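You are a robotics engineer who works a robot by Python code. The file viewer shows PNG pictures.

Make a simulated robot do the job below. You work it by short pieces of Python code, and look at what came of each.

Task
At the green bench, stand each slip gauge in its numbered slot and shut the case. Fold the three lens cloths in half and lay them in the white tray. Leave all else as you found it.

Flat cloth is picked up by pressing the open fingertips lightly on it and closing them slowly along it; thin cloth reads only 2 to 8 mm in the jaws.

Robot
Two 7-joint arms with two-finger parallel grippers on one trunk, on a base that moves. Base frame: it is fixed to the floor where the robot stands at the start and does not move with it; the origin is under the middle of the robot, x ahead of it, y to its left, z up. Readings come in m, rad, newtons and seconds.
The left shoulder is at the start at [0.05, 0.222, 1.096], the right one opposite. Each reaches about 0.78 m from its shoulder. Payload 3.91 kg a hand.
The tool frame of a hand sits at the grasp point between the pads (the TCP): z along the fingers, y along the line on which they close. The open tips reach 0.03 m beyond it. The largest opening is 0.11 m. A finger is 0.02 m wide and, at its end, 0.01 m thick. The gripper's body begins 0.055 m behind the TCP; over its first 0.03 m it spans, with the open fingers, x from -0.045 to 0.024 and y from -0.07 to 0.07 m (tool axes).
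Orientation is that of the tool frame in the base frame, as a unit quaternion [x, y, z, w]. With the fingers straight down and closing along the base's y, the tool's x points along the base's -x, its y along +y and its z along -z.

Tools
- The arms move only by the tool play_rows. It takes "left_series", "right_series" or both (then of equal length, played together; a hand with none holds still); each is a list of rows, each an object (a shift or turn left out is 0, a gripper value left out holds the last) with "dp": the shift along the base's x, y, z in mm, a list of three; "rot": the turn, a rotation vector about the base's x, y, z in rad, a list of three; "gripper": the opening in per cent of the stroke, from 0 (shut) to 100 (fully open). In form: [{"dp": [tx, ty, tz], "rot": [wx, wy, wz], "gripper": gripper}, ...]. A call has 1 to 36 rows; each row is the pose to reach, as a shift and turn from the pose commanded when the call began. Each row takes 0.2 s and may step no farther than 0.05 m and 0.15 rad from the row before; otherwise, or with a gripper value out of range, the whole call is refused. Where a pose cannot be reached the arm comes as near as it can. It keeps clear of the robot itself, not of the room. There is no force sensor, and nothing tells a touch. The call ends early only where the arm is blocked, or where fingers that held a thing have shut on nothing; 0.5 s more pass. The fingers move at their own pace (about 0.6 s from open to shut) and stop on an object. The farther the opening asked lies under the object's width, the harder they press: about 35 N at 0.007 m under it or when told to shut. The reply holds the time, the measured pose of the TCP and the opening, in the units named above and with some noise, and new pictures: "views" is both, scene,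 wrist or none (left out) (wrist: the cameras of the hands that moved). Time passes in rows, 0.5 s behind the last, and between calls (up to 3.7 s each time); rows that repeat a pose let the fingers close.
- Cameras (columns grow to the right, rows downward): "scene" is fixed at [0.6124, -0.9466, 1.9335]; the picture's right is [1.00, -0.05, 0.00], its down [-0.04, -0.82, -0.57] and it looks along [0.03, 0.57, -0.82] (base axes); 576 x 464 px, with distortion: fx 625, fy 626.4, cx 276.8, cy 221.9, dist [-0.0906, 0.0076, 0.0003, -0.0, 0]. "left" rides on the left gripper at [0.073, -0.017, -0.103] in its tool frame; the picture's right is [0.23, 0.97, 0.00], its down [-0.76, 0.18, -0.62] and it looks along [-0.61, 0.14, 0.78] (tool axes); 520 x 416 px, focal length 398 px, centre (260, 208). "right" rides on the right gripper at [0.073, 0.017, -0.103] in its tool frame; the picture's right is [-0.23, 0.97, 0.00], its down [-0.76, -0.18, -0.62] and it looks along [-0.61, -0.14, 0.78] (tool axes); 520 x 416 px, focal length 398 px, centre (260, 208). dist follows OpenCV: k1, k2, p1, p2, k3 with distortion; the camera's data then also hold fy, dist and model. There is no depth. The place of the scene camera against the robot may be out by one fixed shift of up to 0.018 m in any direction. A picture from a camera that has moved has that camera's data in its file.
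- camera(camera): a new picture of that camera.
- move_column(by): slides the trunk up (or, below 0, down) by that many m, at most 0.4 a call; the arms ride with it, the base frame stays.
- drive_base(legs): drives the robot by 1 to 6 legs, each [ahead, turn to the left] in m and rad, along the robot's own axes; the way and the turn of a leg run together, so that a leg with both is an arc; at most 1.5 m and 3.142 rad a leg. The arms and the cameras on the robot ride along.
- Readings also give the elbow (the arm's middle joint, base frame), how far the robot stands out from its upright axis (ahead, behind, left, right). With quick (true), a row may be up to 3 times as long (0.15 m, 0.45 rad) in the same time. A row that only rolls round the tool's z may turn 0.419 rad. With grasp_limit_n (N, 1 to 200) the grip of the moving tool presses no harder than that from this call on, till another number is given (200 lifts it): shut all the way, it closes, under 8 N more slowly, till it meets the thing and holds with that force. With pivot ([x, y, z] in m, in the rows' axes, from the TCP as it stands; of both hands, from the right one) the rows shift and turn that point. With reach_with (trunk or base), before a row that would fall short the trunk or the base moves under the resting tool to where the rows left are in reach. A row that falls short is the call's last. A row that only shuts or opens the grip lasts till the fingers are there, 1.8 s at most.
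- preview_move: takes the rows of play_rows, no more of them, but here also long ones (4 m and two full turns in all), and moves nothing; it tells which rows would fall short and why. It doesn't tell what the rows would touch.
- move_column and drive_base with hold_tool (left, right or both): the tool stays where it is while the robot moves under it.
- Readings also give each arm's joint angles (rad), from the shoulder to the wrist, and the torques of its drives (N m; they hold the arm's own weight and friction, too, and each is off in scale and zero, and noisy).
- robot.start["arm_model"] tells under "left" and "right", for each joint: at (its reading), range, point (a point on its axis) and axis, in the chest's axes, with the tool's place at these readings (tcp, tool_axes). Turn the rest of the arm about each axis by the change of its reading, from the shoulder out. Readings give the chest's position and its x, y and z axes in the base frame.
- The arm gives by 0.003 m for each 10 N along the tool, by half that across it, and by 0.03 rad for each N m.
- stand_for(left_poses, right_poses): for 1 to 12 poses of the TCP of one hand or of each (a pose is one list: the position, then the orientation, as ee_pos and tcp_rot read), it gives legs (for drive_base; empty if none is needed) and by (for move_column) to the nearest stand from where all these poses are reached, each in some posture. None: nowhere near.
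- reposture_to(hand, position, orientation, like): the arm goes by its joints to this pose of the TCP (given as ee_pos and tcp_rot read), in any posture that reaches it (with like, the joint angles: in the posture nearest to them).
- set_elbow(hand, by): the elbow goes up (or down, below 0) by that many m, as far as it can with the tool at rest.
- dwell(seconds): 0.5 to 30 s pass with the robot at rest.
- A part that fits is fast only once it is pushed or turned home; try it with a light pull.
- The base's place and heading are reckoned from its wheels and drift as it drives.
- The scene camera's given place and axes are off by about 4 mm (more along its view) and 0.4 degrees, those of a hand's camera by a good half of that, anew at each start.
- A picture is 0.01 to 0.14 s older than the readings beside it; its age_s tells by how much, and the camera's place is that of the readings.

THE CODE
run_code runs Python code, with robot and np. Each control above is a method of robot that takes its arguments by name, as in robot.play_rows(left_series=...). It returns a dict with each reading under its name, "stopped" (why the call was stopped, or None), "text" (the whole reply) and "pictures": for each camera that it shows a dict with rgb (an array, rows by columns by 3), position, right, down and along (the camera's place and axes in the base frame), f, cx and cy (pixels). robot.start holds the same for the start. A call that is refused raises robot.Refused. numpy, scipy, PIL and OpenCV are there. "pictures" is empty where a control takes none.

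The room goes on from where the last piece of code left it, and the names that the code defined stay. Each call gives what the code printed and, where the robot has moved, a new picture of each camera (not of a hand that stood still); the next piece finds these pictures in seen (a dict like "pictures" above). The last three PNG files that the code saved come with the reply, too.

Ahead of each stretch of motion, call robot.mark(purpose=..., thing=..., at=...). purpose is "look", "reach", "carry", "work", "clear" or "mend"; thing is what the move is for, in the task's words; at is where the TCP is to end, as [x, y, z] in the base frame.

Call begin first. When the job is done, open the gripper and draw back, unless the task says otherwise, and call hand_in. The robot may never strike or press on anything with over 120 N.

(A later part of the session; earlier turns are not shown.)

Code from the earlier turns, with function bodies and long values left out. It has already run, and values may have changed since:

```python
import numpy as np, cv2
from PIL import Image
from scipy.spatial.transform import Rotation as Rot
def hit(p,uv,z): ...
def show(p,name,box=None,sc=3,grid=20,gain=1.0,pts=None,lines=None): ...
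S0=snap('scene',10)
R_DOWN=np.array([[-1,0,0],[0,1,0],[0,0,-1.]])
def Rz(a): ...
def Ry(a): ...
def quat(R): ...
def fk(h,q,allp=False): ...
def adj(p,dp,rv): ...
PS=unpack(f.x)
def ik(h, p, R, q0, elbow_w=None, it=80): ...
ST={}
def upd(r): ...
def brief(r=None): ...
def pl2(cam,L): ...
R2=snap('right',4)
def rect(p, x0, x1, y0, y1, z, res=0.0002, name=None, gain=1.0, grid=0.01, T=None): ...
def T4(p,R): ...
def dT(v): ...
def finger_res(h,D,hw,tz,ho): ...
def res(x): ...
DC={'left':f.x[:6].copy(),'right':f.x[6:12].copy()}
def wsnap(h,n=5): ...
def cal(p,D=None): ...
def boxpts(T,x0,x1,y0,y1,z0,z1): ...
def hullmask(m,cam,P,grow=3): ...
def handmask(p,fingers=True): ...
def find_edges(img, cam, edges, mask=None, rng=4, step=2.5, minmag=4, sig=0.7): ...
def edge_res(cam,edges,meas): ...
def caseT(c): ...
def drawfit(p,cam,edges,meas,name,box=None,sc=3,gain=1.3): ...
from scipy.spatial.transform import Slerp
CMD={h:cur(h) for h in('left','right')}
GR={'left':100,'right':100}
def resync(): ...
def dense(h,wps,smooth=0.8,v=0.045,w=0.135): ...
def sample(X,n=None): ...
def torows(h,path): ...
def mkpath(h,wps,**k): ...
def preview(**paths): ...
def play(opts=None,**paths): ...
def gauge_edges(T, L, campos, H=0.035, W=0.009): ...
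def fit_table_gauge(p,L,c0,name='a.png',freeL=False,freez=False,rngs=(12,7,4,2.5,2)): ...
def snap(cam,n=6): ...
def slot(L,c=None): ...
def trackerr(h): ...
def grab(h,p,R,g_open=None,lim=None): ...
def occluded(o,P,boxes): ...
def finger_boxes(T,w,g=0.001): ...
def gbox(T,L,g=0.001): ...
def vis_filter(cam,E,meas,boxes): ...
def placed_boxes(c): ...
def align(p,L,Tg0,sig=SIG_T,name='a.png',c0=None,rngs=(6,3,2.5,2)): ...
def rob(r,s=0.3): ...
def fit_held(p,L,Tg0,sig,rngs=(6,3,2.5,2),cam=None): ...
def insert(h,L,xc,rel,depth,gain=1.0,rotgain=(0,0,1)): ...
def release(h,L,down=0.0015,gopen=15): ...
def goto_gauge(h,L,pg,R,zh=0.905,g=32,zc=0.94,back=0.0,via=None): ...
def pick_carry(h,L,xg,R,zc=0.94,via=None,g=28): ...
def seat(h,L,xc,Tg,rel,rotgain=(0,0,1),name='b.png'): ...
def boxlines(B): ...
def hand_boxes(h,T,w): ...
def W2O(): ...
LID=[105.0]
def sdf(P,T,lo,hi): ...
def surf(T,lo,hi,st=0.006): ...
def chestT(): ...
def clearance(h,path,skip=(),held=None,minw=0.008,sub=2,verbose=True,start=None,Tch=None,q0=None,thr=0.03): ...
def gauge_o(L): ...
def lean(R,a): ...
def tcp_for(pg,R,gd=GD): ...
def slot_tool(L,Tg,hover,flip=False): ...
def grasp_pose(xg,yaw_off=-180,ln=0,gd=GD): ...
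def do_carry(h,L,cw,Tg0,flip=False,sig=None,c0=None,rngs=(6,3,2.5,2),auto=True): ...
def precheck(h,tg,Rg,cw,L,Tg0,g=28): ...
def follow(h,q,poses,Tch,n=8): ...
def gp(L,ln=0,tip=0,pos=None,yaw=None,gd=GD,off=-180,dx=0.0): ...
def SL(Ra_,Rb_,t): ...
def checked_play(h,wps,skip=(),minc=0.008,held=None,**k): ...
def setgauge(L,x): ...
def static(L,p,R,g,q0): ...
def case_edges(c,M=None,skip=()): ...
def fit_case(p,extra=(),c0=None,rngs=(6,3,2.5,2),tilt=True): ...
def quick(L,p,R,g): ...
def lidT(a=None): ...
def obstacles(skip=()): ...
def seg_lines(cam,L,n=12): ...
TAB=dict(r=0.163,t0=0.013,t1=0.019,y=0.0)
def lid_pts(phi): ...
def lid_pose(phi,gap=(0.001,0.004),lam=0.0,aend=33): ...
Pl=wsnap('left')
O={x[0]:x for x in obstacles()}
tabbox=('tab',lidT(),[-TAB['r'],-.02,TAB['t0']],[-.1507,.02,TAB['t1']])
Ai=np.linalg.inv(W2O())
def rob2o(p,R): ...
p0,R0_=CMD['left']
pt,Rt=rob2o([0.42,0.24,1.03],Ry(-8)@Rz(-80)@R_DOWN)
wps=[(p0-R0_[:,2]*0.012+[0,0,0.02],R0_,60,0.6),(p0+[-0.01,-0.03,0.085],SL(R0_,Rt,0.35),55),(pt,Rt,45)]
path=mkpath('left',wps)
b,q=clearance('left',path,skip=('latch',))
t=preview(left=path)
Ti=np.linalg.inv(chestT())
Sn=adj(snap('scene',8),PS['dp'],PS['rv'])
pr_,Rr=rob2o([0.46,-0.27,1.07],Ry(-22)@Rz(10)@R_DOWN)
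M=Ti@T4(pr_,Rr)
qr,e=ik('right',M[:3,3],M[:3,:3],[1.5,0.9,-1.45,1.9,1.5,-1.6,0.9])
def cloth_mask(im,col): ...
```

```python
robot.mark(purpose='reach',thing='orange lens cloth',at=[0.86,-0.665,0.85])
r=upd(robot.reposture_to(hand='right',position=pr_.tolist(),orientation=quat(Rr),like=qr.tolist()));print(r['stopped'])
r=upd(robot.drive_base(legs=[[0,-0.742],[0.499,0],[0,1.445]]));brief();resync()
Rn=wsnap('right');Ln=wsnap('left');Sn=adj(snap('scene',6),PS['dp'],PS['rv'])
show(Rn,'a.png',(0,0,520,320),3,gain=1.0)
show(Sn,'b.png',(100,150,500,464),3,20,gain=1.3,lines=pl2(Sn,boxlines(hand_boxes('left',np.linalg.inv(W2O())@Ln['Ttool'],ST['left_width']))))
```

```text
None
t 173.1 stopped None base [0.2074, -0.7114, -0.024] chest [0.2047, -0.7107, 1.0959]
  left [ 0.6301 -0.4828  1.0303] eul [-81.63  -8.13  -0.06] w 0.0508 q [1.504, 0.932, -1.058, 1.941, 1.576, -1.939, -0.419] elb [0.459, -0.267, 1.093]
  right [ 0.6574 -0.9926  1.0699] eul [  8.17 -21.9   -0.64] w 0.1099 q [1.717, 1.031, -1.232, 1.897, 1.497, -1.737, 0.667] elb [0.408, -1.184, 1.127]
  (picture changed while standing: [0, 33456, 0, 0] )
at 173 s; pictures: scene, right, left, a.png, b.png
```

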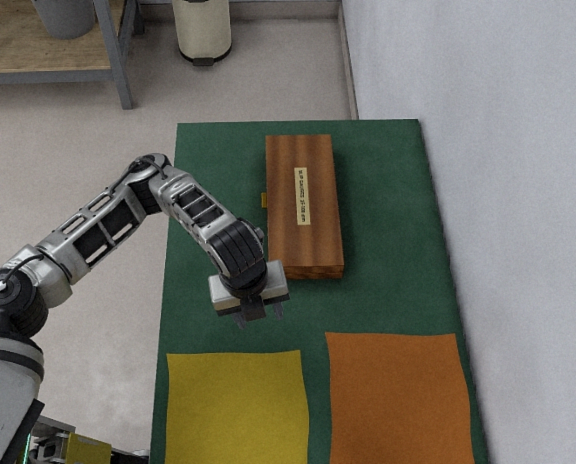

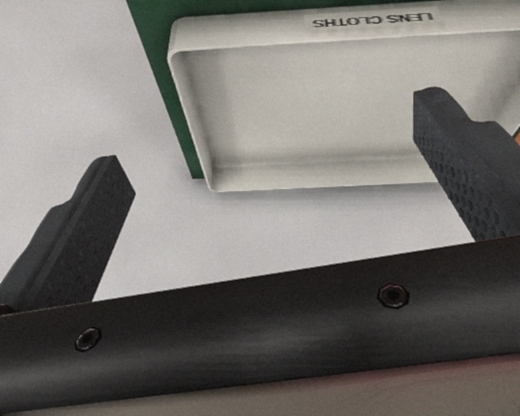

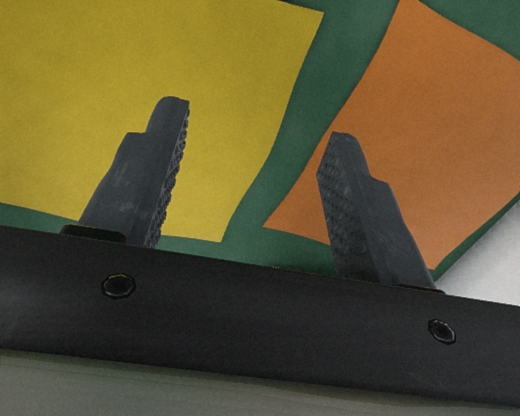

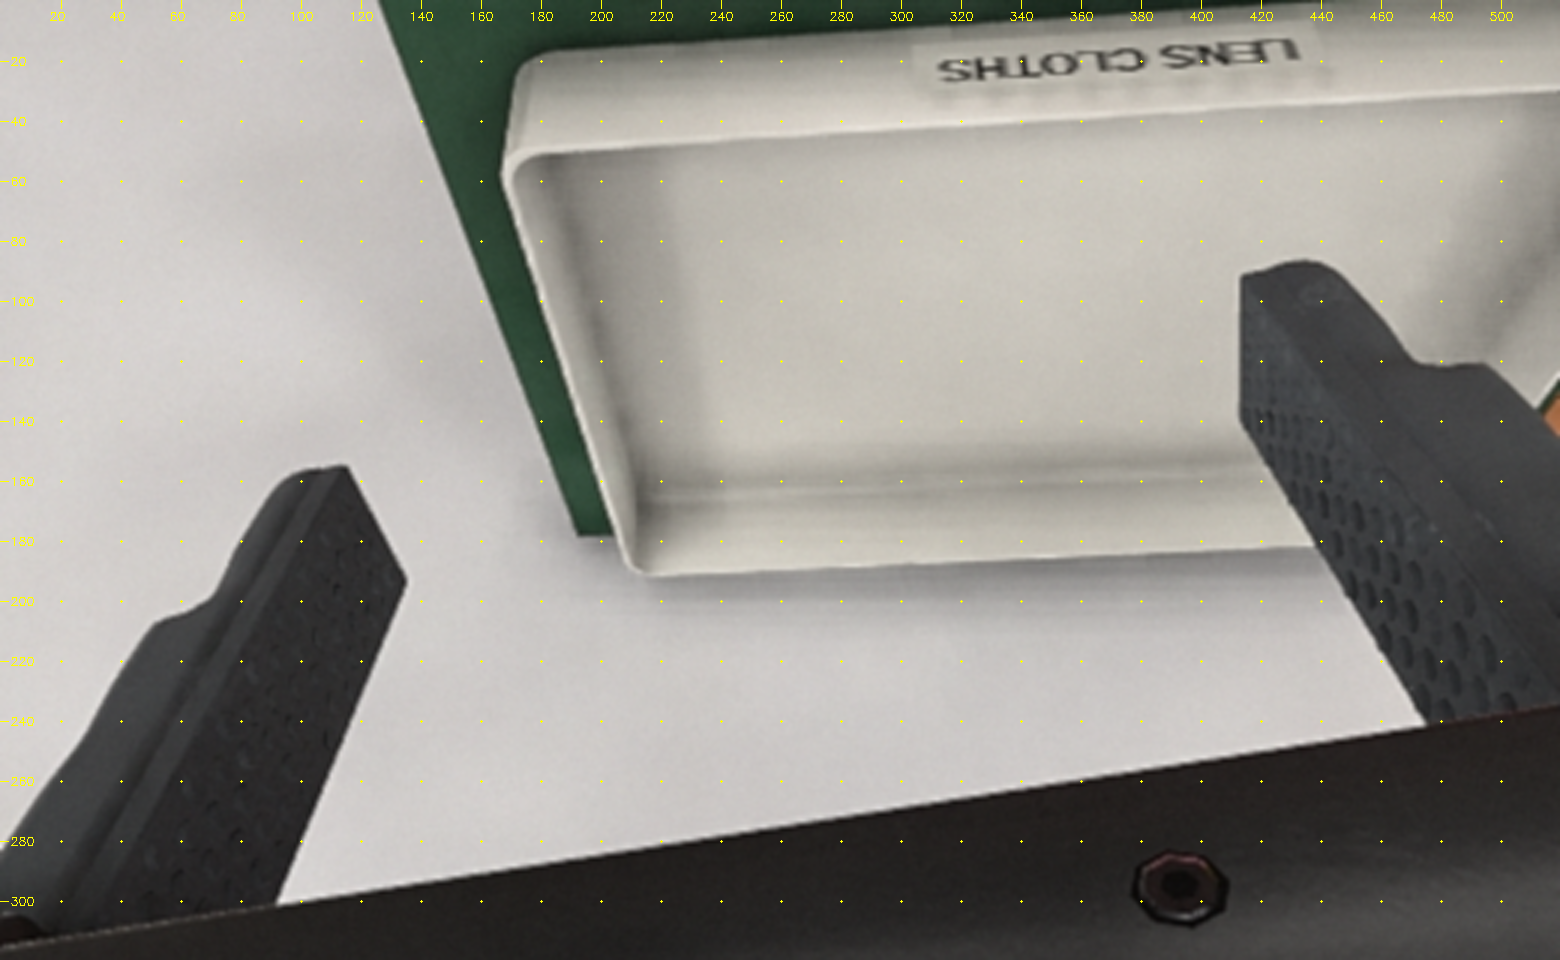

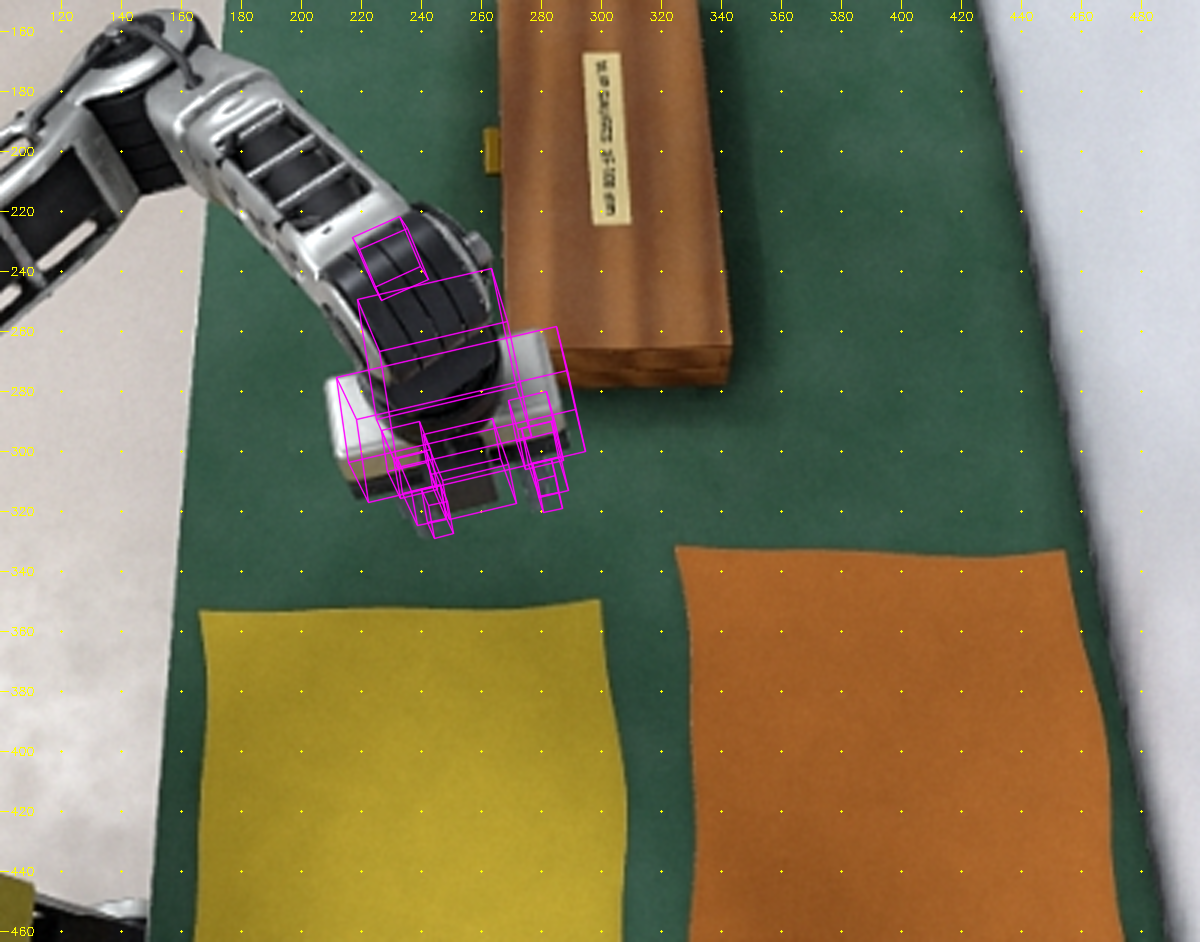

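```python
cR=cal(Rn);cL=cal(Ln)
print('near bottom',hit(cR,[(185,15.8),(300,9),(440,1.5)],.82))
for z in(.85,.86,.865,.87,.88): print(z,'rim near',hit(cR,[(185,50.2),(519,30)],z).round(3).tolist(),'far',hit(cR,[(217,191.5),(435,182)],z).round(3).tolist(),'right',hit(cR,[(167,60),(208,186)],z).round(3).tolist(),'left',hit(cR,[(511,136),(519,125)],z).round(3).tolist())
print('floor far',hit(cR,[(240,163.5),(410,157)],.823),'floor right',hit(cR,[(221,80),(238,150)],.823))
print('bench corner',hit(cR,[(192.5,178),(126,1)],.82))
uvL=[(323.5,12),(221.5,242),(262.5,226),(432,269),(0,202)]
print(hit(cL,uvL,.821))
print('world',hit(S0a:=adj(S0,PS['dp'],PS['rv']),[(299.7,349.4),(324.6,331.5),(454.6,333)],.821))
im,xs,ys=rect(cL,0.45,1.06,-0.80,-0.40,0.821,0.0006,'a.png',1.3,grid=0.05)
im,xs,ys=rect(cR,0.70,1.08,-1.15,-0.70,0.865,0.0005,'b.png',1.1,grid=0.05)
```

```text
near bottom [[ 0.7624 -1.0624  0.82  ]
 [ 0.7652 -0.9627  0.82  ]
 [ 0.7692 -0.844   0.82  ]]
0.85 rim near [[0.774, -1.063, 0.85], [0.78, -0.784, 0.85]] far [[1.004, -1.076, 0.85], [1.012, -0.783, 0.85]] right [[0.783, -1.081, 0.85], [0.989, -1.085, 0.85]] left [[0.922, -0.726, 0.85], [0.904, -0.726, 0.85]]
0.86 rim near [[0.766, -1.06, 0.86], [0.772, -0.791, 0.86]] far [[0.988, -1.072, 0.86], [0.995, -0.79, 0.86]] right [[0.774, -1.078, 0.86], [0.974, -1.082, 0.86]] left [[0.909, -0.735, 0.86], [0.891, -0.735, 0.86]]
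0.865 rim near [[0.762, -1.059, 0.865], [0.768, -0.794, 0.865]] far [[0.98, -1.071, 0.865], [0.987, -0.794, 0.865]] right [[0.77, -1.076, 0.865], [0.966, -1.08, 0.865]] left [[0.903, -0.74, 0.865], [0.885, -0.74, 0.865]]
0.87 rim near [[0.758, -1.057, 0.87], [0.764, -0.798, 0.87]] far [[0.972, -1.069, 0.87], [0.979, -0.797, 0.87]] right [[0.766, -1.074, 0.87], [0.958, -1.078, 0.87]] left [[0.896, -0.744, 0.87], [0.879, -0.744, 0.87]]
0.88 rim near [[0.75, -1.055, 0.88], [0.756, -0.805, 0.88]] far [[0.956, -1.066, 0.88], [0.963, -0.805, 0.88]] right [[0.758, -1.071, 0.88], [0.943, -1.075, 0.88]] left [[0.883, -0.753, 0.88], [0.866, -0.753, 0.88]]
floor far [[ 0.98   -1.0413  0.823 ]
 [ 0.9889 -0.8162  0.823 ]] floor right [[ 0.8343 -1.0427  0.823 ]
 [ 0.9507 -1.0403  0.823 ]]
bench corner [[ 1.012  -1.1133  0.82  ]
 [ 0.7446 -1.108   0.82  ]]
[[ 0.7046 -0.4622  0.821 ]
 [ 0.7062 -0.7101  0.821 ]
 [ 0.7415 -0.6762  0.821 ]
 [ 0.9903 -0.6933  0.821 ]
 [ 0.4934 -0.7079  0.821 ]]
world [[ 0.6924 -0.4704  0.821 ]
 [ 0.743  -0.4361  0.821 ]
 [ 0.9953 -0.4535  0.821 ]]
at 173 s; pictures: a.png, b.png
```

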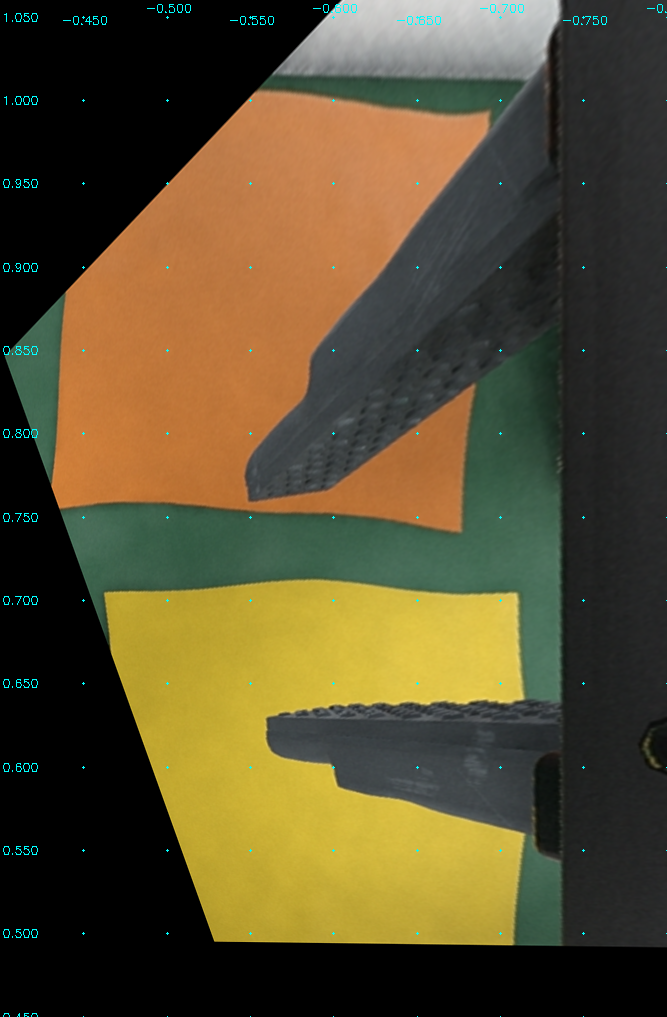

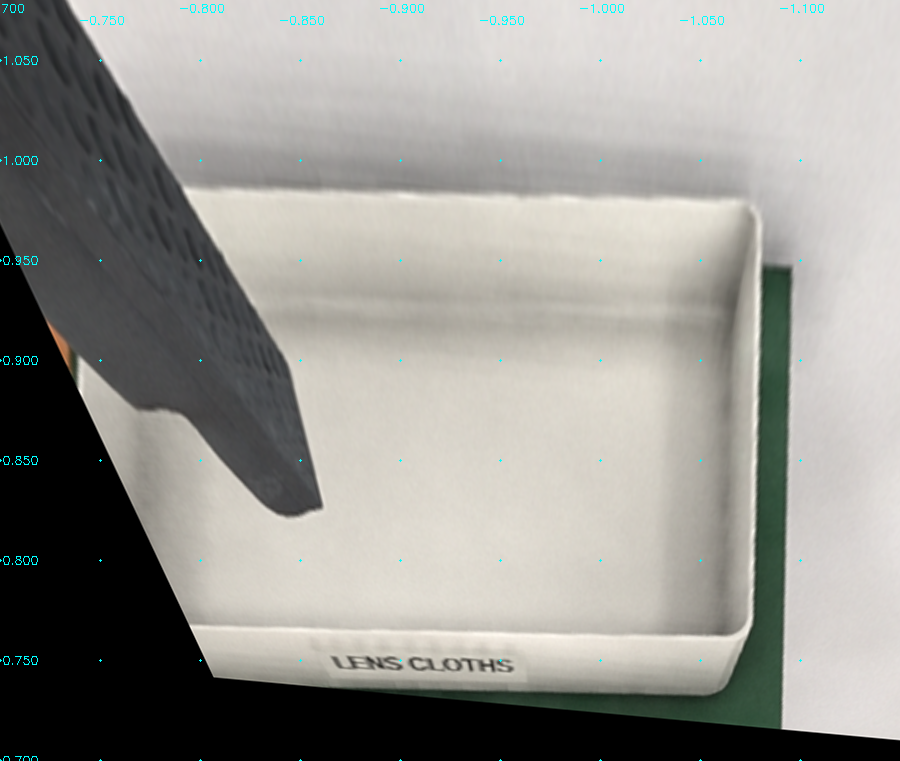

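```python
r=upd(robot.drive_base(legs=[[0.093,0]]));brief();resync()
Rn2=wsnap('right');Ln2=wsnap('left');Sn=adj(snap('scene',6),PS['dp'],PS['rv'])
im,xs,ys=rect(cal(Ln2),0.55,1.06,-0.80,-0.40,0.821,0.0006,'a.png',1.3,grid=0.05)
im,xs,ys=rect(cal(Rn2),0.70,1.08,-1.15,-0.70,0.865,0.0005,'b.png',1.1,grid=0.05)
```

```text
t 174.5 stopped None base [0.2929, -0.7147, -0.026] chest [0.2955, -0.7135, 1.0959]
  left [ 0.7208 -0.4856  1.0301] eul [-81.63  -8.13  -0.06] w 0.0508 q [1.504, 0.93, -1.058, 1.941, 1.576, -1.939, -0.419] elb [0.549, -0.27, 1.093]
  right [ 0.7481 -0.9953  1.0697] eul [  8.29 -21.9   -0.62] w 0.1099 q [1.717, 1.031, -1.232, 1.897, 1.497, -1.737, 0.667] elb [0.499, -1.187, 1.127]
at 174 s; pictures: scene, right, left, a.png, b.png
```

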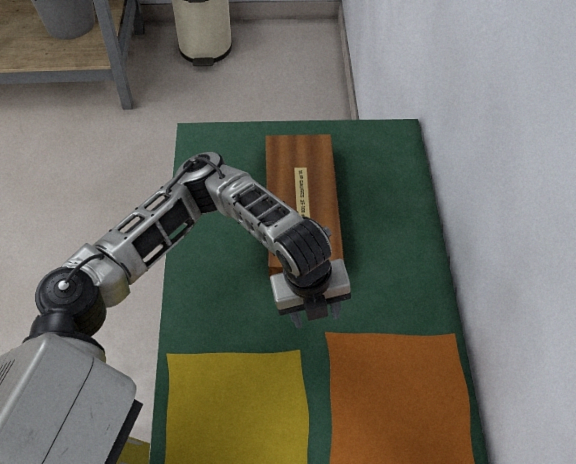

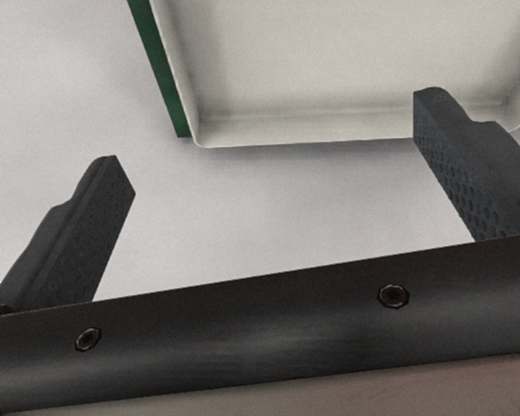

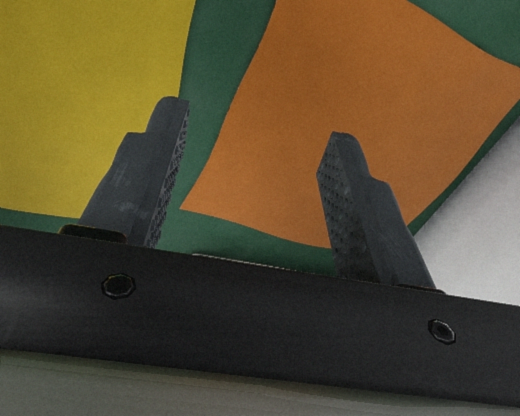

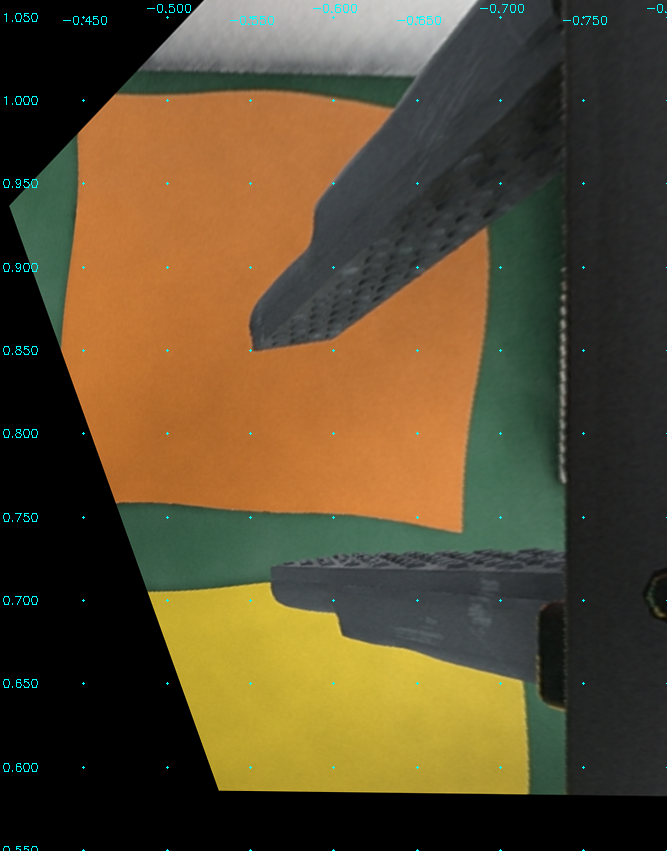

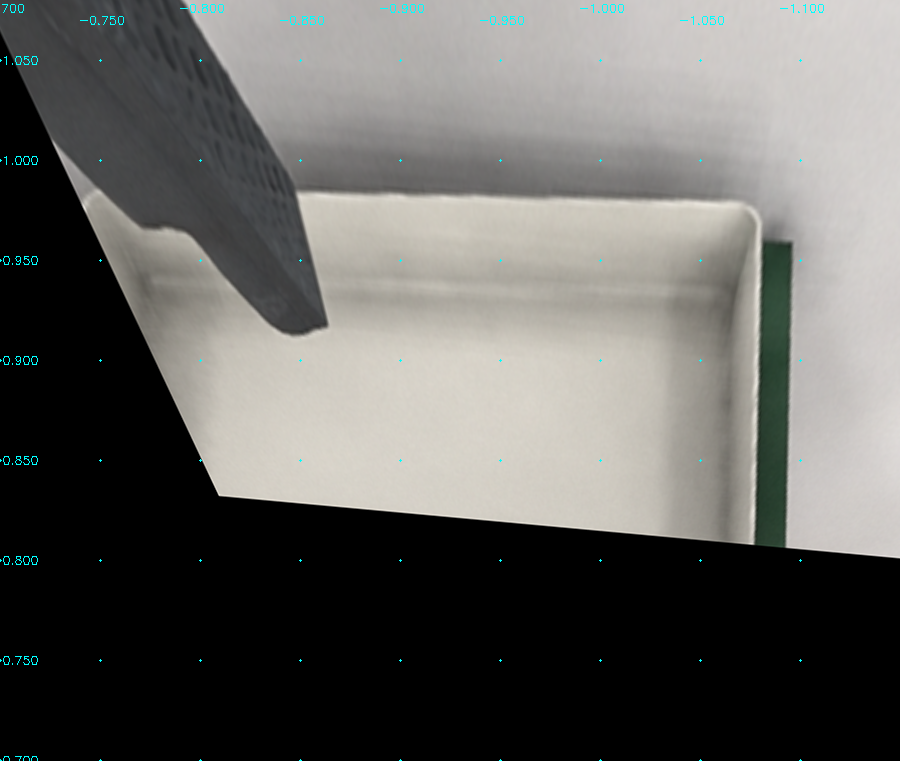

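```python
import inspect
brief()
```

```text
t 174.5 stopped None base [0.2929, -0.7147, -0.026] chest [0.2955, -0.7135, 1.0959]
  left [ 0.7208 -0.4856  1.0301] eul [-81.63  -8.13  -0.06] w 0.0508 q [1.504, 0.93, -1.058, 1.941, 1.576, -1.939, -0.419] elb [0.549, -0.27, 1.093]
  right [ 0.7481 -0.9953  1.0697] eul [  8.29 -21.9   -0.62] w 0.1099 q [1.717, 1.031, -1.232, 1.897, 1.497, -1.737, 0.667] elb [0.499, -1.187, 1.127]
at 174 s; pictures: none, as the robot has not moved
```

```python
L1=cal(wsnap('left'));R1=cal(wsnap('right'));S1=adj(snap('scene',6),PS['dp'],PS['rv'])
show(L1,'a.png',sc=2,grid=40);show(R1,'b.png',sc=2,grid=40);show(S1,'c.png',sc=2,grid=40)
print(DC)
```

```text
(picture changed while standing: [0, 90556, 0, 0] )
  (picture changed while standing: [0, 0, 0, 1738] )
{'left': array([ 0.0012,  0.0017,  0.0035,  0.0025, -0.0005,  0.0024]), 'right': array([ 0.0004, -0.0007,  0.0002, -0.0022, -0.0021, -0.0029])}
at 174 s; pictures: a.png, b.png, c.png
```

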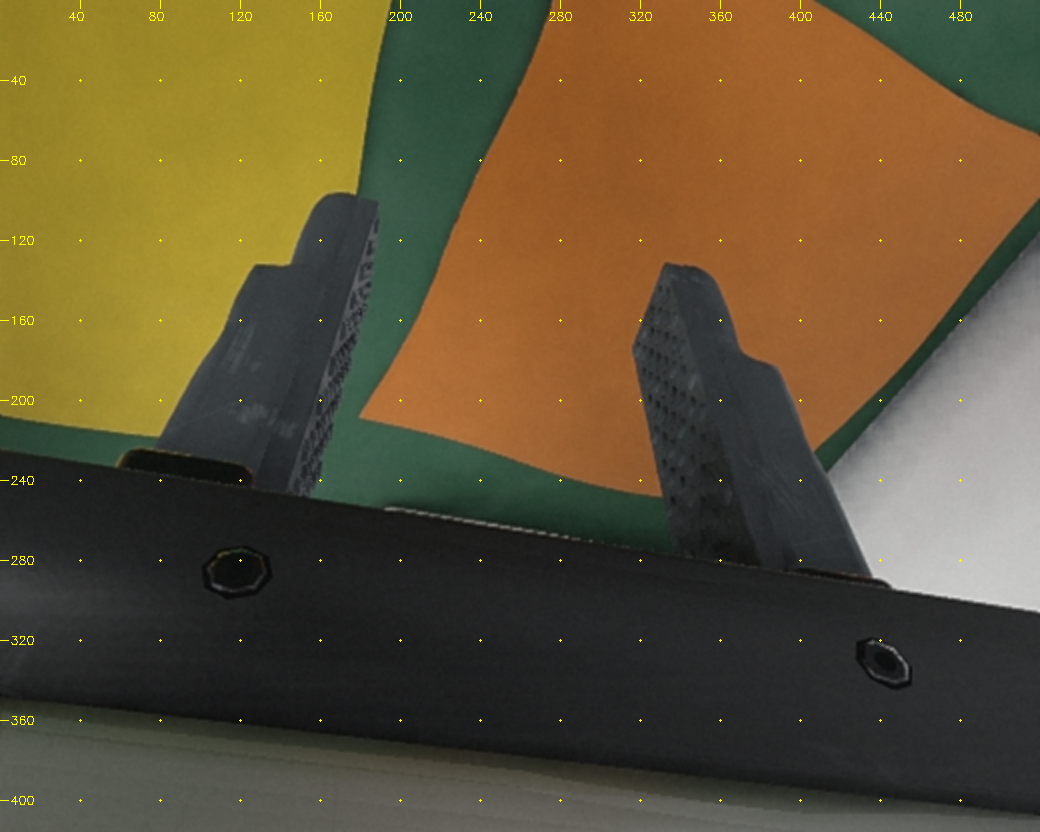

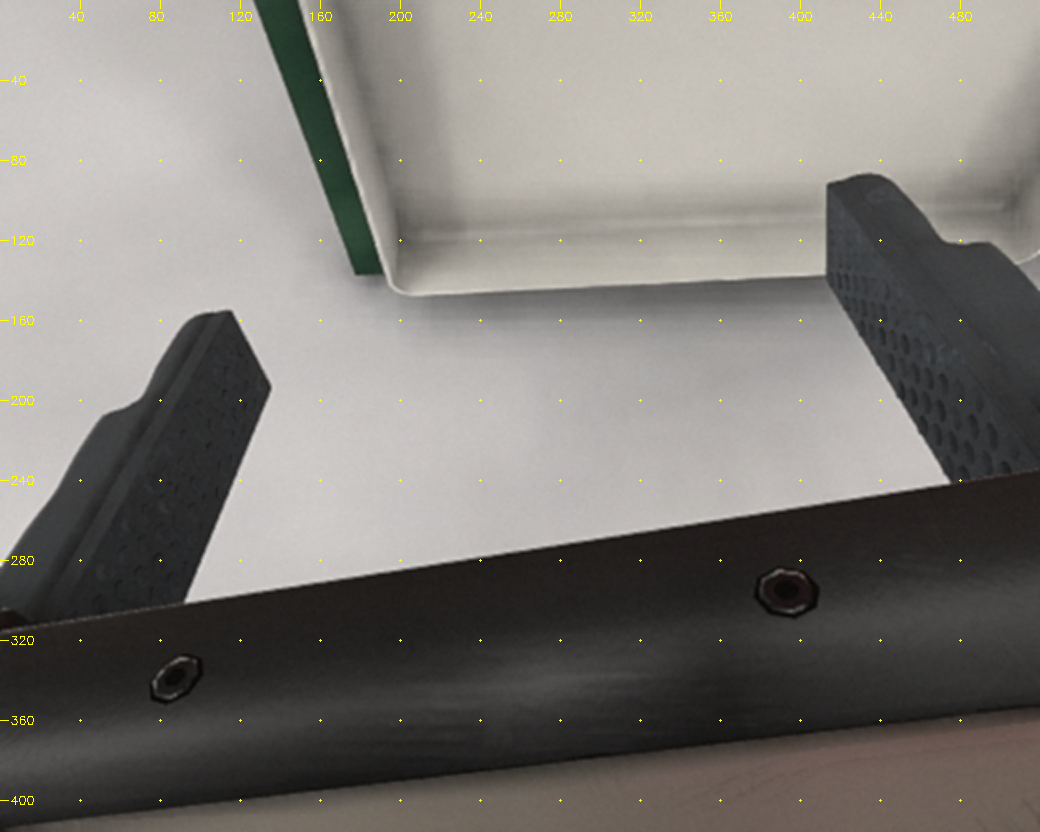

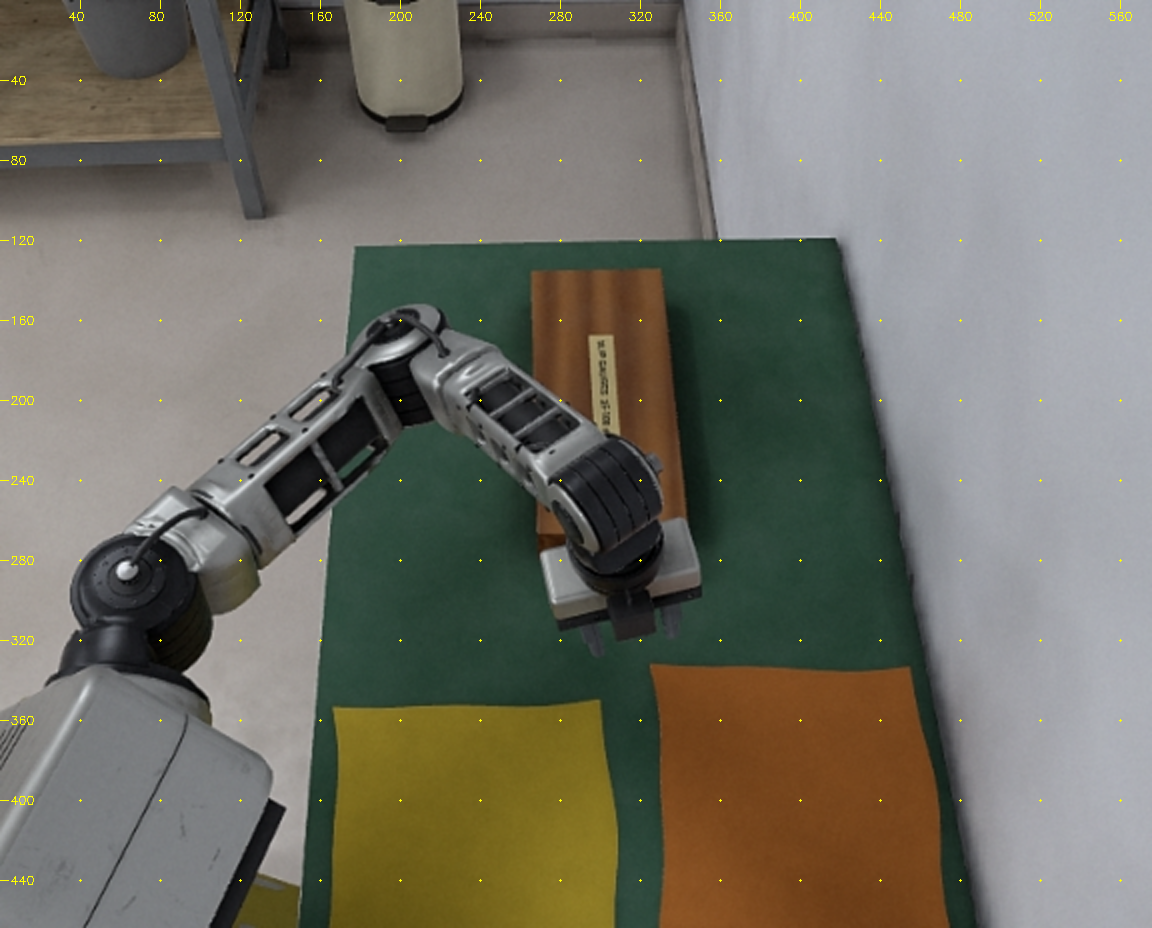

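```python
def hp(h,tip,yaw,tilt=0,ln=0):
    R=lean(Rz(yaw)@Ry(-tilt)@Rz(-90 if h=='left' else 90)@R_DOWN,-ln)
    return np.array(tip,float)-0.03*R[:,2],R
def pair(c,yaw,half,tilt=0,lnL=0,lnR=0,g=None,sp=1.,dzL=0,dzR=0):
    u=Rz(yaw)@np.array([0,1.,0]);c=np.array(c,float)
    return dict(left=hp('left',c+half*u+[0,0,dzL],yaw,tilt,lnL)+(g,),right=hp('right',c-half*u+[0,0,dzR],yaw,tilt,lnR)+(g,),sp=sp)
def mk2(wps,smooth=0.8,v=0.045,w=0.135,start=None):
    H=('left','right')
    st=start or {h:(CMD[h][0],CMD[h][1],GR[h]) for h in H}
    P={h:[st[h][0]] for h in H};Rs={h:[st[h][1]] for h in H};G={h:[st[h][2]] for h in H};t=[0]
    for wp in wps:
        d=0.05
        for h in H:
            p,R,g=wp[h];P[h].append(p);Rs[h].append(R);G[h].append(G[h][-1] if g is None else g)
            d=max(d,np.linalg.norm(P[h][-1]-P[h][-2])/v,Rot.from_matrix(R@Rs[h][-2].T).magnitude()/w)
        t.append(t[-1]+(wp['n'] if 'n' in wp else d/wp['sp']))
    t=np.array(t);ts=np.linspace(0,t[-1],max(2,int(t[-1]*20)+1));out={}
    for h in H:
        p=np.stack([np.interp(ts,t,np.array(P[h])[:,k]) for k in range(3)],1)
        q=Slerp(t,Rot.from_matrix(Rs[h]))(ts).as_quat()
        for i in range(1,len(q)):
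            if q[i]@q[i-1]<0:q[i]*=-1
        X=np.c_[p,q,np.interp(ts,t,G[h])]
        if smooth>0:
            n=int(smooth*20*0.9); X=np.r_[np.repeat(X[:1],n,0),X,np.repeat(X[-1:],n,0)]
            k=np.hanning(2*n+1)[1:-1];k/=k.sum()
            X=np.stack([np.convolve(np.pad(X[:,j],len(k)//2,mode='edge'),k,'valid') for j in range(8)],1)
        out[h]=sample(X)
    return out
def reach(wps):
    for h in('left','right'):
        res=follow(h,np.array(ST[h+'_joint angles']),[w[h][:2] for w in wps],chestT())
        sh=np.array([0.351,-0.493,1.096] if h=='left' else [0.340,-0.937,1.096])
        for w,(q,we,mg,el) in zip(wps,res):
            p,R=w[h][:2]
            print(h,p.round(3),'d %.3f'%np.linalg.norm(p-0.19*R[:,2]-sh),'err %.4f mg %.2f'%(we,mg),q.round(2),el.round(2))
O=np.array([0.877,-0.565,0])
Z=lambda z:np.array([0,0,z])
w1=dict(left=hp('left',[0.83,-0.48,0.95],0,5,0)+(45,),right=hp('right',[0.85,-0.74,0.95],-15,8,14)+(45,),sp=1)
wps=[w1,pair(O+Z(0.87),-3,0.09,0,0,16,45),pair(O+Z(0.82),-3,0.09,0,0,16,45),pair(O+Z(0.92),-3,0.09,10,0,10),pair(O+Z(1.0),-3,0.09,22,0,5),
     pair([0.92,-0.80,1.0],-2,0.09,30,5,0),pair([0.955,-0.91,0.99],-1.3,0.09,33,8,0),pair([0.955,-0.91,0.935],-1.3,0.09,33,8,0),pair([0.835,-0.91,0.83],-1.3,0.09,28,5,0)]
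reach(wps)
print(robot.preview_move(**{h+'_series':torows(h,[(w[h][0],w[h][1],45) for w in wps]) for h in('left','right')})['text'])
```

```text
left [ 0.827 -0.48   0.98 ] d 0.466 err 0.0000 mg 0.08 [ 1.47  0.73 -1.17  1.45  1.39 -1.83 -0.87] [ 0.59 -0.32  1.08]
left [ 0.882 -0.475  0.9  ] d 0.531 err 0.0000 mg 0.20 [ 1.41  0.54 -1.25  1.02  1.33 -1.7  -1.15] [ 0.62 -0.36  1.06]
left [ 0.882 -0.475  0.85 ] d 0.534 err 0.0000 mg 0.32 [ 1.33  0.53 -1.27  1.    1.3  -1.6  -1.17] [ 0.61 -0.37  1.04]
left [ 0.877 -0.475  0.95 ] d 0.495 err 0.0000 mg 0.35 [ 1.44  0.66 -1.21  1.28  1.3  -1.66 -1.04] [ 0.6  -0.33  1.07]
left [ 0.87  -0.475  1.028] d 0.462 err 0.0000 mg 0.35 [ 1.53  0.75 -1.14  1.47  1.26 -1.66 -0.96] [ 0.59 -0.31  1.09]
left [ 0.908 -0.707  1.026] d 0.511 err 0.0000 mg 0.36 [ 1.57  0.18 -1.23  1.17  1.07 -1.5  -0.68] [ 0.65 -0.47  1.1 ]
left [ 0.941 -0.815  1.015] d 0.575 err 0.0000 mg 0.14 [ 1.63 -0.26 -1.25  0.55  1.03 -1.27 -0.8 ] [ 0.63 -0.59  1.12]
left [ 0.941 -0.815  0.96 ] d 0.570 err 0.0000 mg 0.15 [ 1.52 -0.22 -1.29  0.62  0.98 -1.2  -0.75] [ 0.64 -0.58  1.09]
left [ 0.823 -0.817  0.856] d 0.496 err 0.0000 mg 0.23 [ 1.3  -0.02 -1.45  1.27  0.83 -1.38 -0.29] [ 0.64 -0.53  1.02]
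right [ 0.844 -0.746  0.979] d 0.496 err 0.0000 mg 0.31 [ 1.59  0.27 -1.37  1.26  1.48 -1.49 -0.36] [ 0.63 -1.    1.1 ]
right [ 0.872 -0.663  0.899] d 0.574 err 0.0000 mg 0.25 [ 1.48 -0.16 -1.37  0.56  1.55 -1.43 -0.86] [ 0.63 -0.88  1.07]
right [ 0.872 -0.663  0.849] d 0.577 err 0.0000 mg 0.22 [ 1.4  -0.18 -1.4   0.5   1.53 -1.35 -0.91] [ 0.63 -0.87  1.05]
right [ 0.867 -0.66   0.949] d 0.552 err 0.0000 mg 0.25 [ 1.59 -0.09 -1.43  0.83  1.45 -1.44 -0.65] [ 0.64 -0.9   1.1 ]
right [ 0.861 -0.657  1.028] d 0.534 err 0.0000 mg 0.32 [ 1.75 -0.07 -1.46  0.99  1.37 -1.49 -0.5 ] [ 0.63 -0.91  1.15]
right [ 0.902 -0.889  1.026] d 0.479 err 0.0000 mg 0.43 [ 1.72  0.54 -1.49  1.37  1.28 -1.4  -0.72] [ 0.6  -1.08  1.14]
right [ 0.937 -1.     1.015] d 0.503 err 0.0000 mg 0.63 [ 1.68  0.69 -1.48  1.22  1.3  -1.25 -1.02] [ 0.58 -1.12  1.12]
right [ 0.937 -1.     0.96 ] d 0.497 err 0.0000 mg 0.77 [ 1.58  0.71 -1.51  1.25  1.24 -1.15 -0.97] [ 0.57 -1.12  1.1 ]
right [ 0.819 -1.     0.856] d 0.401 err 0.0000 mg 0.74 [ 1.42  0.99 -1.6   1.77  1.07 -1.1  -0.67] [ 0.51 -1.18  1.07]
every row is in reach
at 174 s; pictures: scene
```

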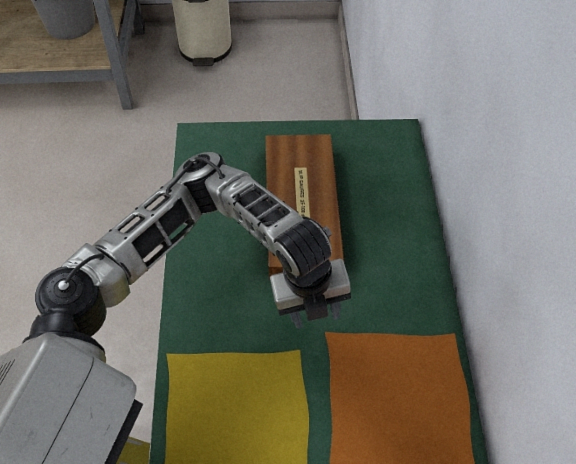

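```python
w1=dict(left=hp('left',[0.85,-0.478,0.93],-0.5,2,0)+(45,),right=hp('right',[0.855,-0.715,0.935],-16,5,14)+(50,),sp=1)
w2=pair(O+Z(0.872),-3,0.09,0,0,16,45,sp=0.8)
P=mk2([w1,w2]);print(len(P['left']),preview(**P))
for (pl,Rl,gl),(pr,Rr,gr) in zip(P['left'],P['right']): print((pl+0.03*Rl[:,2]).round(3),(pr+0.03*Rr[:,2]).round(3),round(gr))
robot.mark(purpose='reach',thing='orange lens cloth',at=w2['left'][0].round(4).tolist())
play(**P)
L2=cal(wsnap('left'));R2=cal(wsnap('right'))
show(L2,'a.png',sc=2,grid=40);show(R2,'b.png',sc=2,grid=40)
```

```text
13 every row is in reach
[ 0.729 -0.485  0.998] [ 0.763 -0.986  1.038] 98
[ 0.743 -0.485  0.99 ] [ 0.773 -0.956  1.027] 93
[ 0.757 -0.484  0.983] [ 0.784 -0.924  1.015] 87
[ 0.771 -0.483  0.975] [ 0.795 -0.892  1.003] 82
[ 0.785 -0.482  0.967] [ 0.806 -0.861  0.991] 76
[ 0.799 -0.481  0.959] [ 0.816 -0.83   0.979] 71
[ 0.812 -0.48   0.951] [ 0.827 -0.798  0.967] 65
[ 0.826 -0.479  0.943] [ 0.837 -0.767  0.955] 59
[ 0.84  -0.479  0.935] [ 0.848 -0.736  0.943] 54
[ 0.854 -0.478  0.923] [ 0.857 -0.708  0.927] 49
[ 0.866 -0.477  0.901] [ 0.864 -0.684  0.903] 47
[ 0.878 -0.475  0.878] [ 0.87  -0.662  0.879] 46
[ 0.882 -0.475  0.872] [ 0.872 -0.655  0.872] 45
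left rows 13 at [ 0.8818 -0.4753  0.9018] err mm [ 0.1 -0.2 -0.2] rot mrad [2. 4. 4.] w 0.0508 q [1.471, 0.552, -1.382, 1.016, 1.428, -1.646, -1.14] elb [0.618, -0.361, 1.074]
right rows 13 at [ 0.8718 -0.6625  0.9007] err mm [-0.1  0.6 -0.1] rot mrad [ 5.  2. -2.] w 0.05 q [1.477, -0.159, -1.337, 0.553, 1.525, -1.435, -0.857] elb [0.631, -0.879, 1.074]
at 178 s; pictures: scene, right, left, a.png, b.png
```

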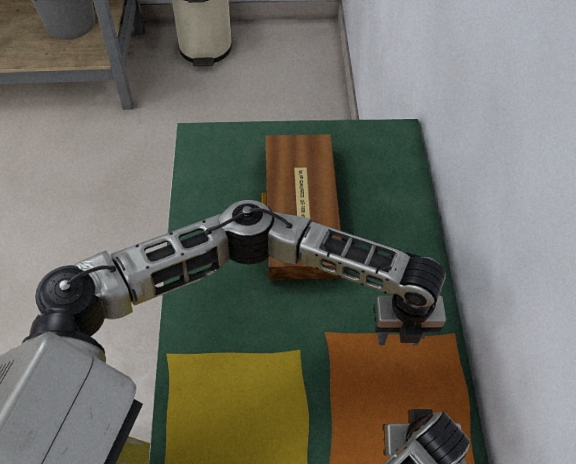

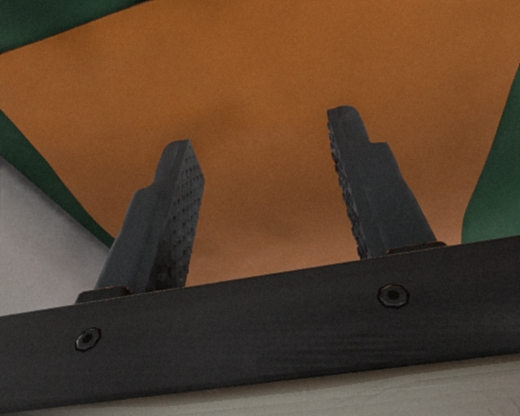

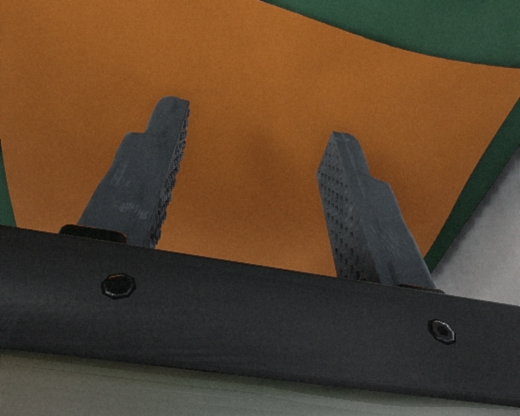

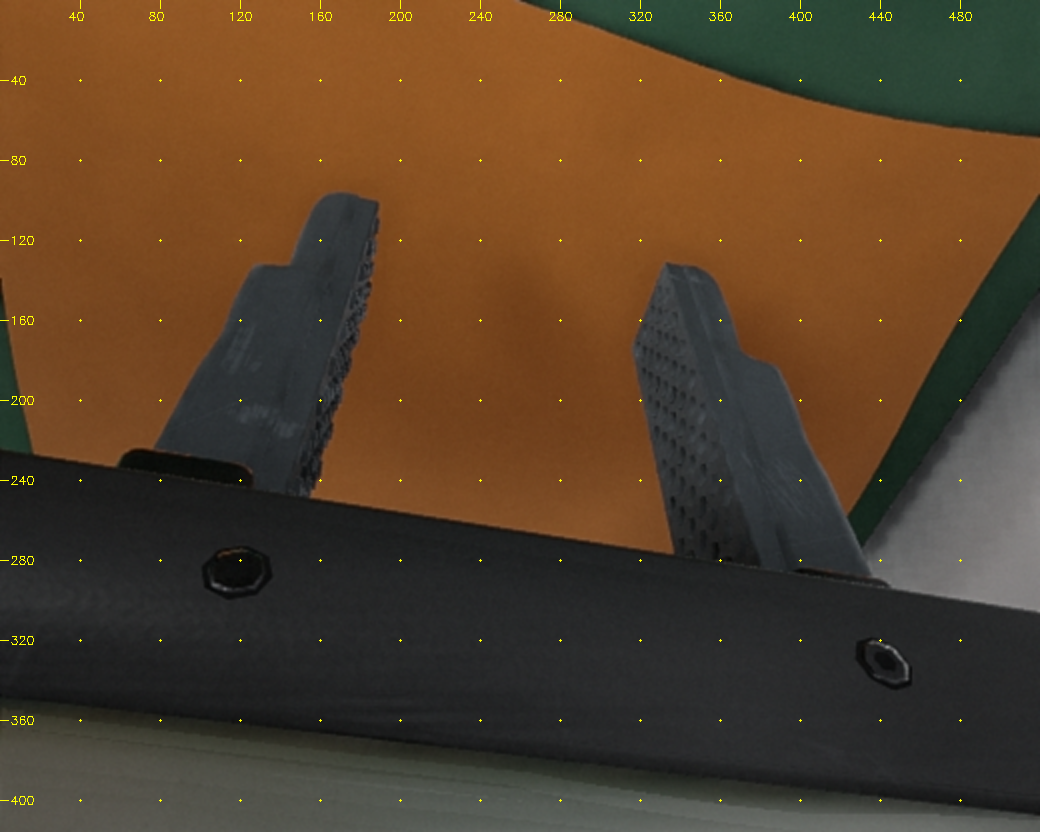

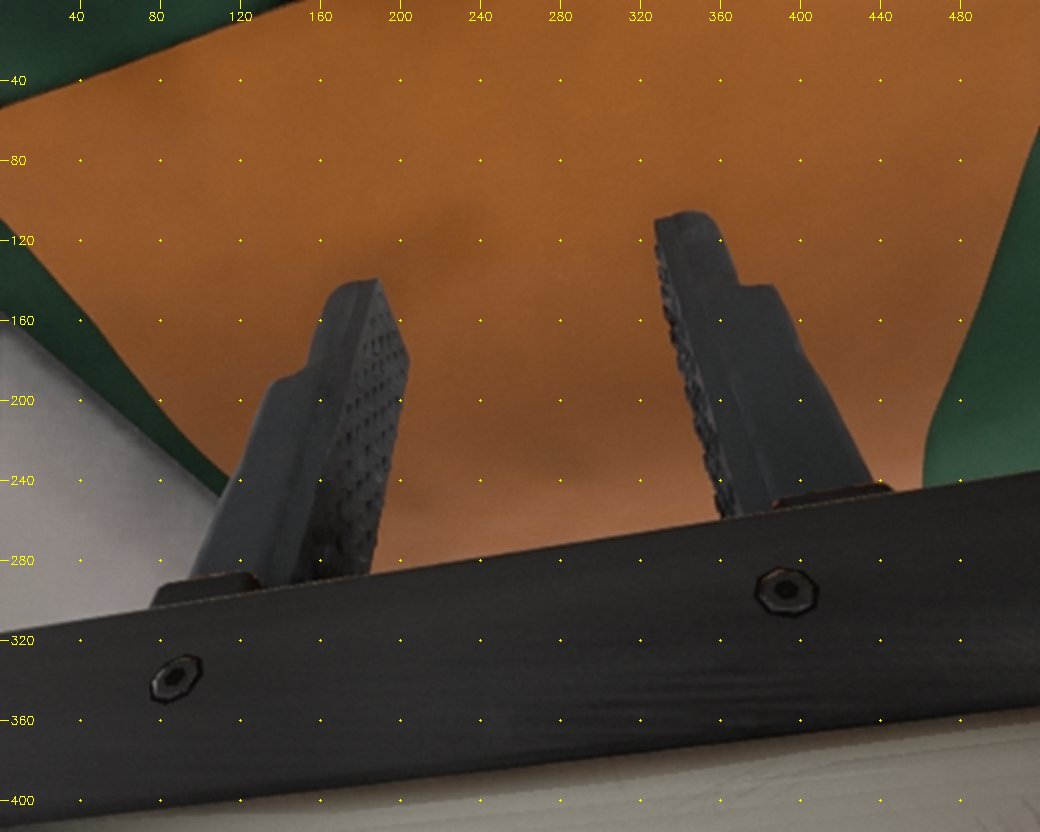

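```python
def edgepts(p,col,z=0.821,bg='green'):
    im=p['rgb'];m=cloth_mask(im,col).astype(np.uint8)
    m=cv2.morphologyEx(m,cv2.MORPH_OPEN,np.ones((3,3),np.uint8))
    hsv=cv2.cvtColor(np.clip(im,0,255).astype(np.uint8),cv2.COLOR_RGB2HSV).astype(int)
    g=((hsv[...,0]>55)&(hsv[...,0]<90)&(hsv[...,1]>60)).astype(np.uint8)
    g=cv2.morphologyEx(g,cv2.MORPH_OPEN,np.ones((3,3),np.uint8))
    near=cv2.dilate(g,np.ones((7,7),np.uint8))>0
    # sub-pixel: half level of the red channel
    r=cv2.GaussianBlur(im[...,0].astype(np.float32),(0,0),0.8)
    a=cv2.blur(r*cv2.erode(m,np.ones((3,3),np.uint8)),(15,15))/(cv2.blur(cv2.erode(m,np.ones((3,3),np.uint8)).astype(np.float32),(15,15))+1e-6)
    b=cv2.blur(r*g,(15,15))/(cv2.blur(g.astype(np.float32),(15,15))+1e-6)
    mm=(r>(a+b)/2).astype(np.uint8)
    e=(mm>0)&(cv2.erode(mm,np.array([[0,1,0],[1,1,1],[0,1,0]],np.uint8))==0)&near&(cv2.dilate(m,np.ones((5,5),np.uint8))>0)
    v,u=np.nonzero(e)
    return hit(p,np.c_[u,v].astype(float),z) if len(u)>1 else np.zeros((0,3))
def plotpts(sets,x0,x1,y0,y1,name,res=0.0004,grid=0.02,marks=()):
    H=int((x1-x0)/res);W=int((y1-y0)/res);c=np.full((H,W,3),255,np.uint8)
    f=lambda x,y:(int((y1-y)/res),int((x1-x)/res))
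    for x in np.arange(np.ceil(x0/grid)*grid,x1,grid): cv2.line(c,f(x,y0),f(x,y1),(220,220,220),1);cv2.putText(c,'%.2f'%x,(2,f(x,0)[1]),0,0.4,(0,0,0),1)
    for y in np.arange(np.ceil(y0/grid)*grid,y1,grid): cv2.line(c,f(x0,y),f(x1,y),(220,220,220),1);cv2.putText(c,'%.2f'%y,(f(0,y)[0]-20,12),0,0.4,(0,0,0),1)
    for P_,col in sets:
        for q in P_: cv2.circle(c,f(q[0],q[1]),1,col,-1)
    for q in marks: cv2.drawMarker(c,f(q[0],q[1]),(0,0,0),cv2.MARKER_CROSS,14,1)
    Image.fromarray(c).save(name)
E={k:edgepts(p,'orange') for k,p in dict(L1=L1,L2=L2,R2=R2).items()}
E['S']=edgepts(S1,'orange')+[0.012,0.008,0]
plotpts([(E['S'],(150,150,150)),(E['L1'],(255,0,0)),(E['L2'],(0,160,0)),(E['R2'],(0,0,255))],0.71,1.04,-0.73,-0.39,'a.png',marks=[w2['left'][0],w2['right'][0]+0.03*w2['right'][1][:,2]])
for k,e in E.items():
    for y in(-0.45,-0.475,-0.52,-0.565,-0.61,-0.655,-0.675):
        s=e[np.abs(e[:,1]-y)<0.004]; n=s[s[:,0]<0.78,0];f=s[s[:,0]>0.98,0]
        print(k,y,n.mean().round(4) if len(n) else None,f.mean().round(4) if len(f) else None)
```

```text
L1 -0.45 None None
L1 -0.475 0.7591 1.0032
L1 -0.52 0.7568 1.004
L1 -0.565 0.7532 1.0053
L1 -0.61 0.7518 0.9999
L1 -0.655 0.745 None
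L1 -0.675 0.7588 None
L2 -0.45 None 0.9828
L2 -0.475 None 1.0045
L2 -0.52 None 1.0052
L2 -0.565 0.7546 1.0065
L2 -0.61 None None
L2 -0.655 None None
L2 -0.675 None None
R2 -0.45 0.7586 None
R2 -0.475 0.7604 None
R2 -0.52 0.7576 None
R2 -0.565 0.7546 1.0094
R2 -0.61 0.753 1.0031
R2 -0.655 None 0.9958
R2 -0.675 None None
S -0.45 0.7578 0.9963
S -0.475 0.7591 1.0049
S -0.52 0.7567 1.0054
S -0.565 0.7538 1.0065
S -0.61 0.7517 1.0006
S -0.655 0.7453 0.9934
S -0.675 0.7421 0.9924
at 178 s; pictures: a.png
```

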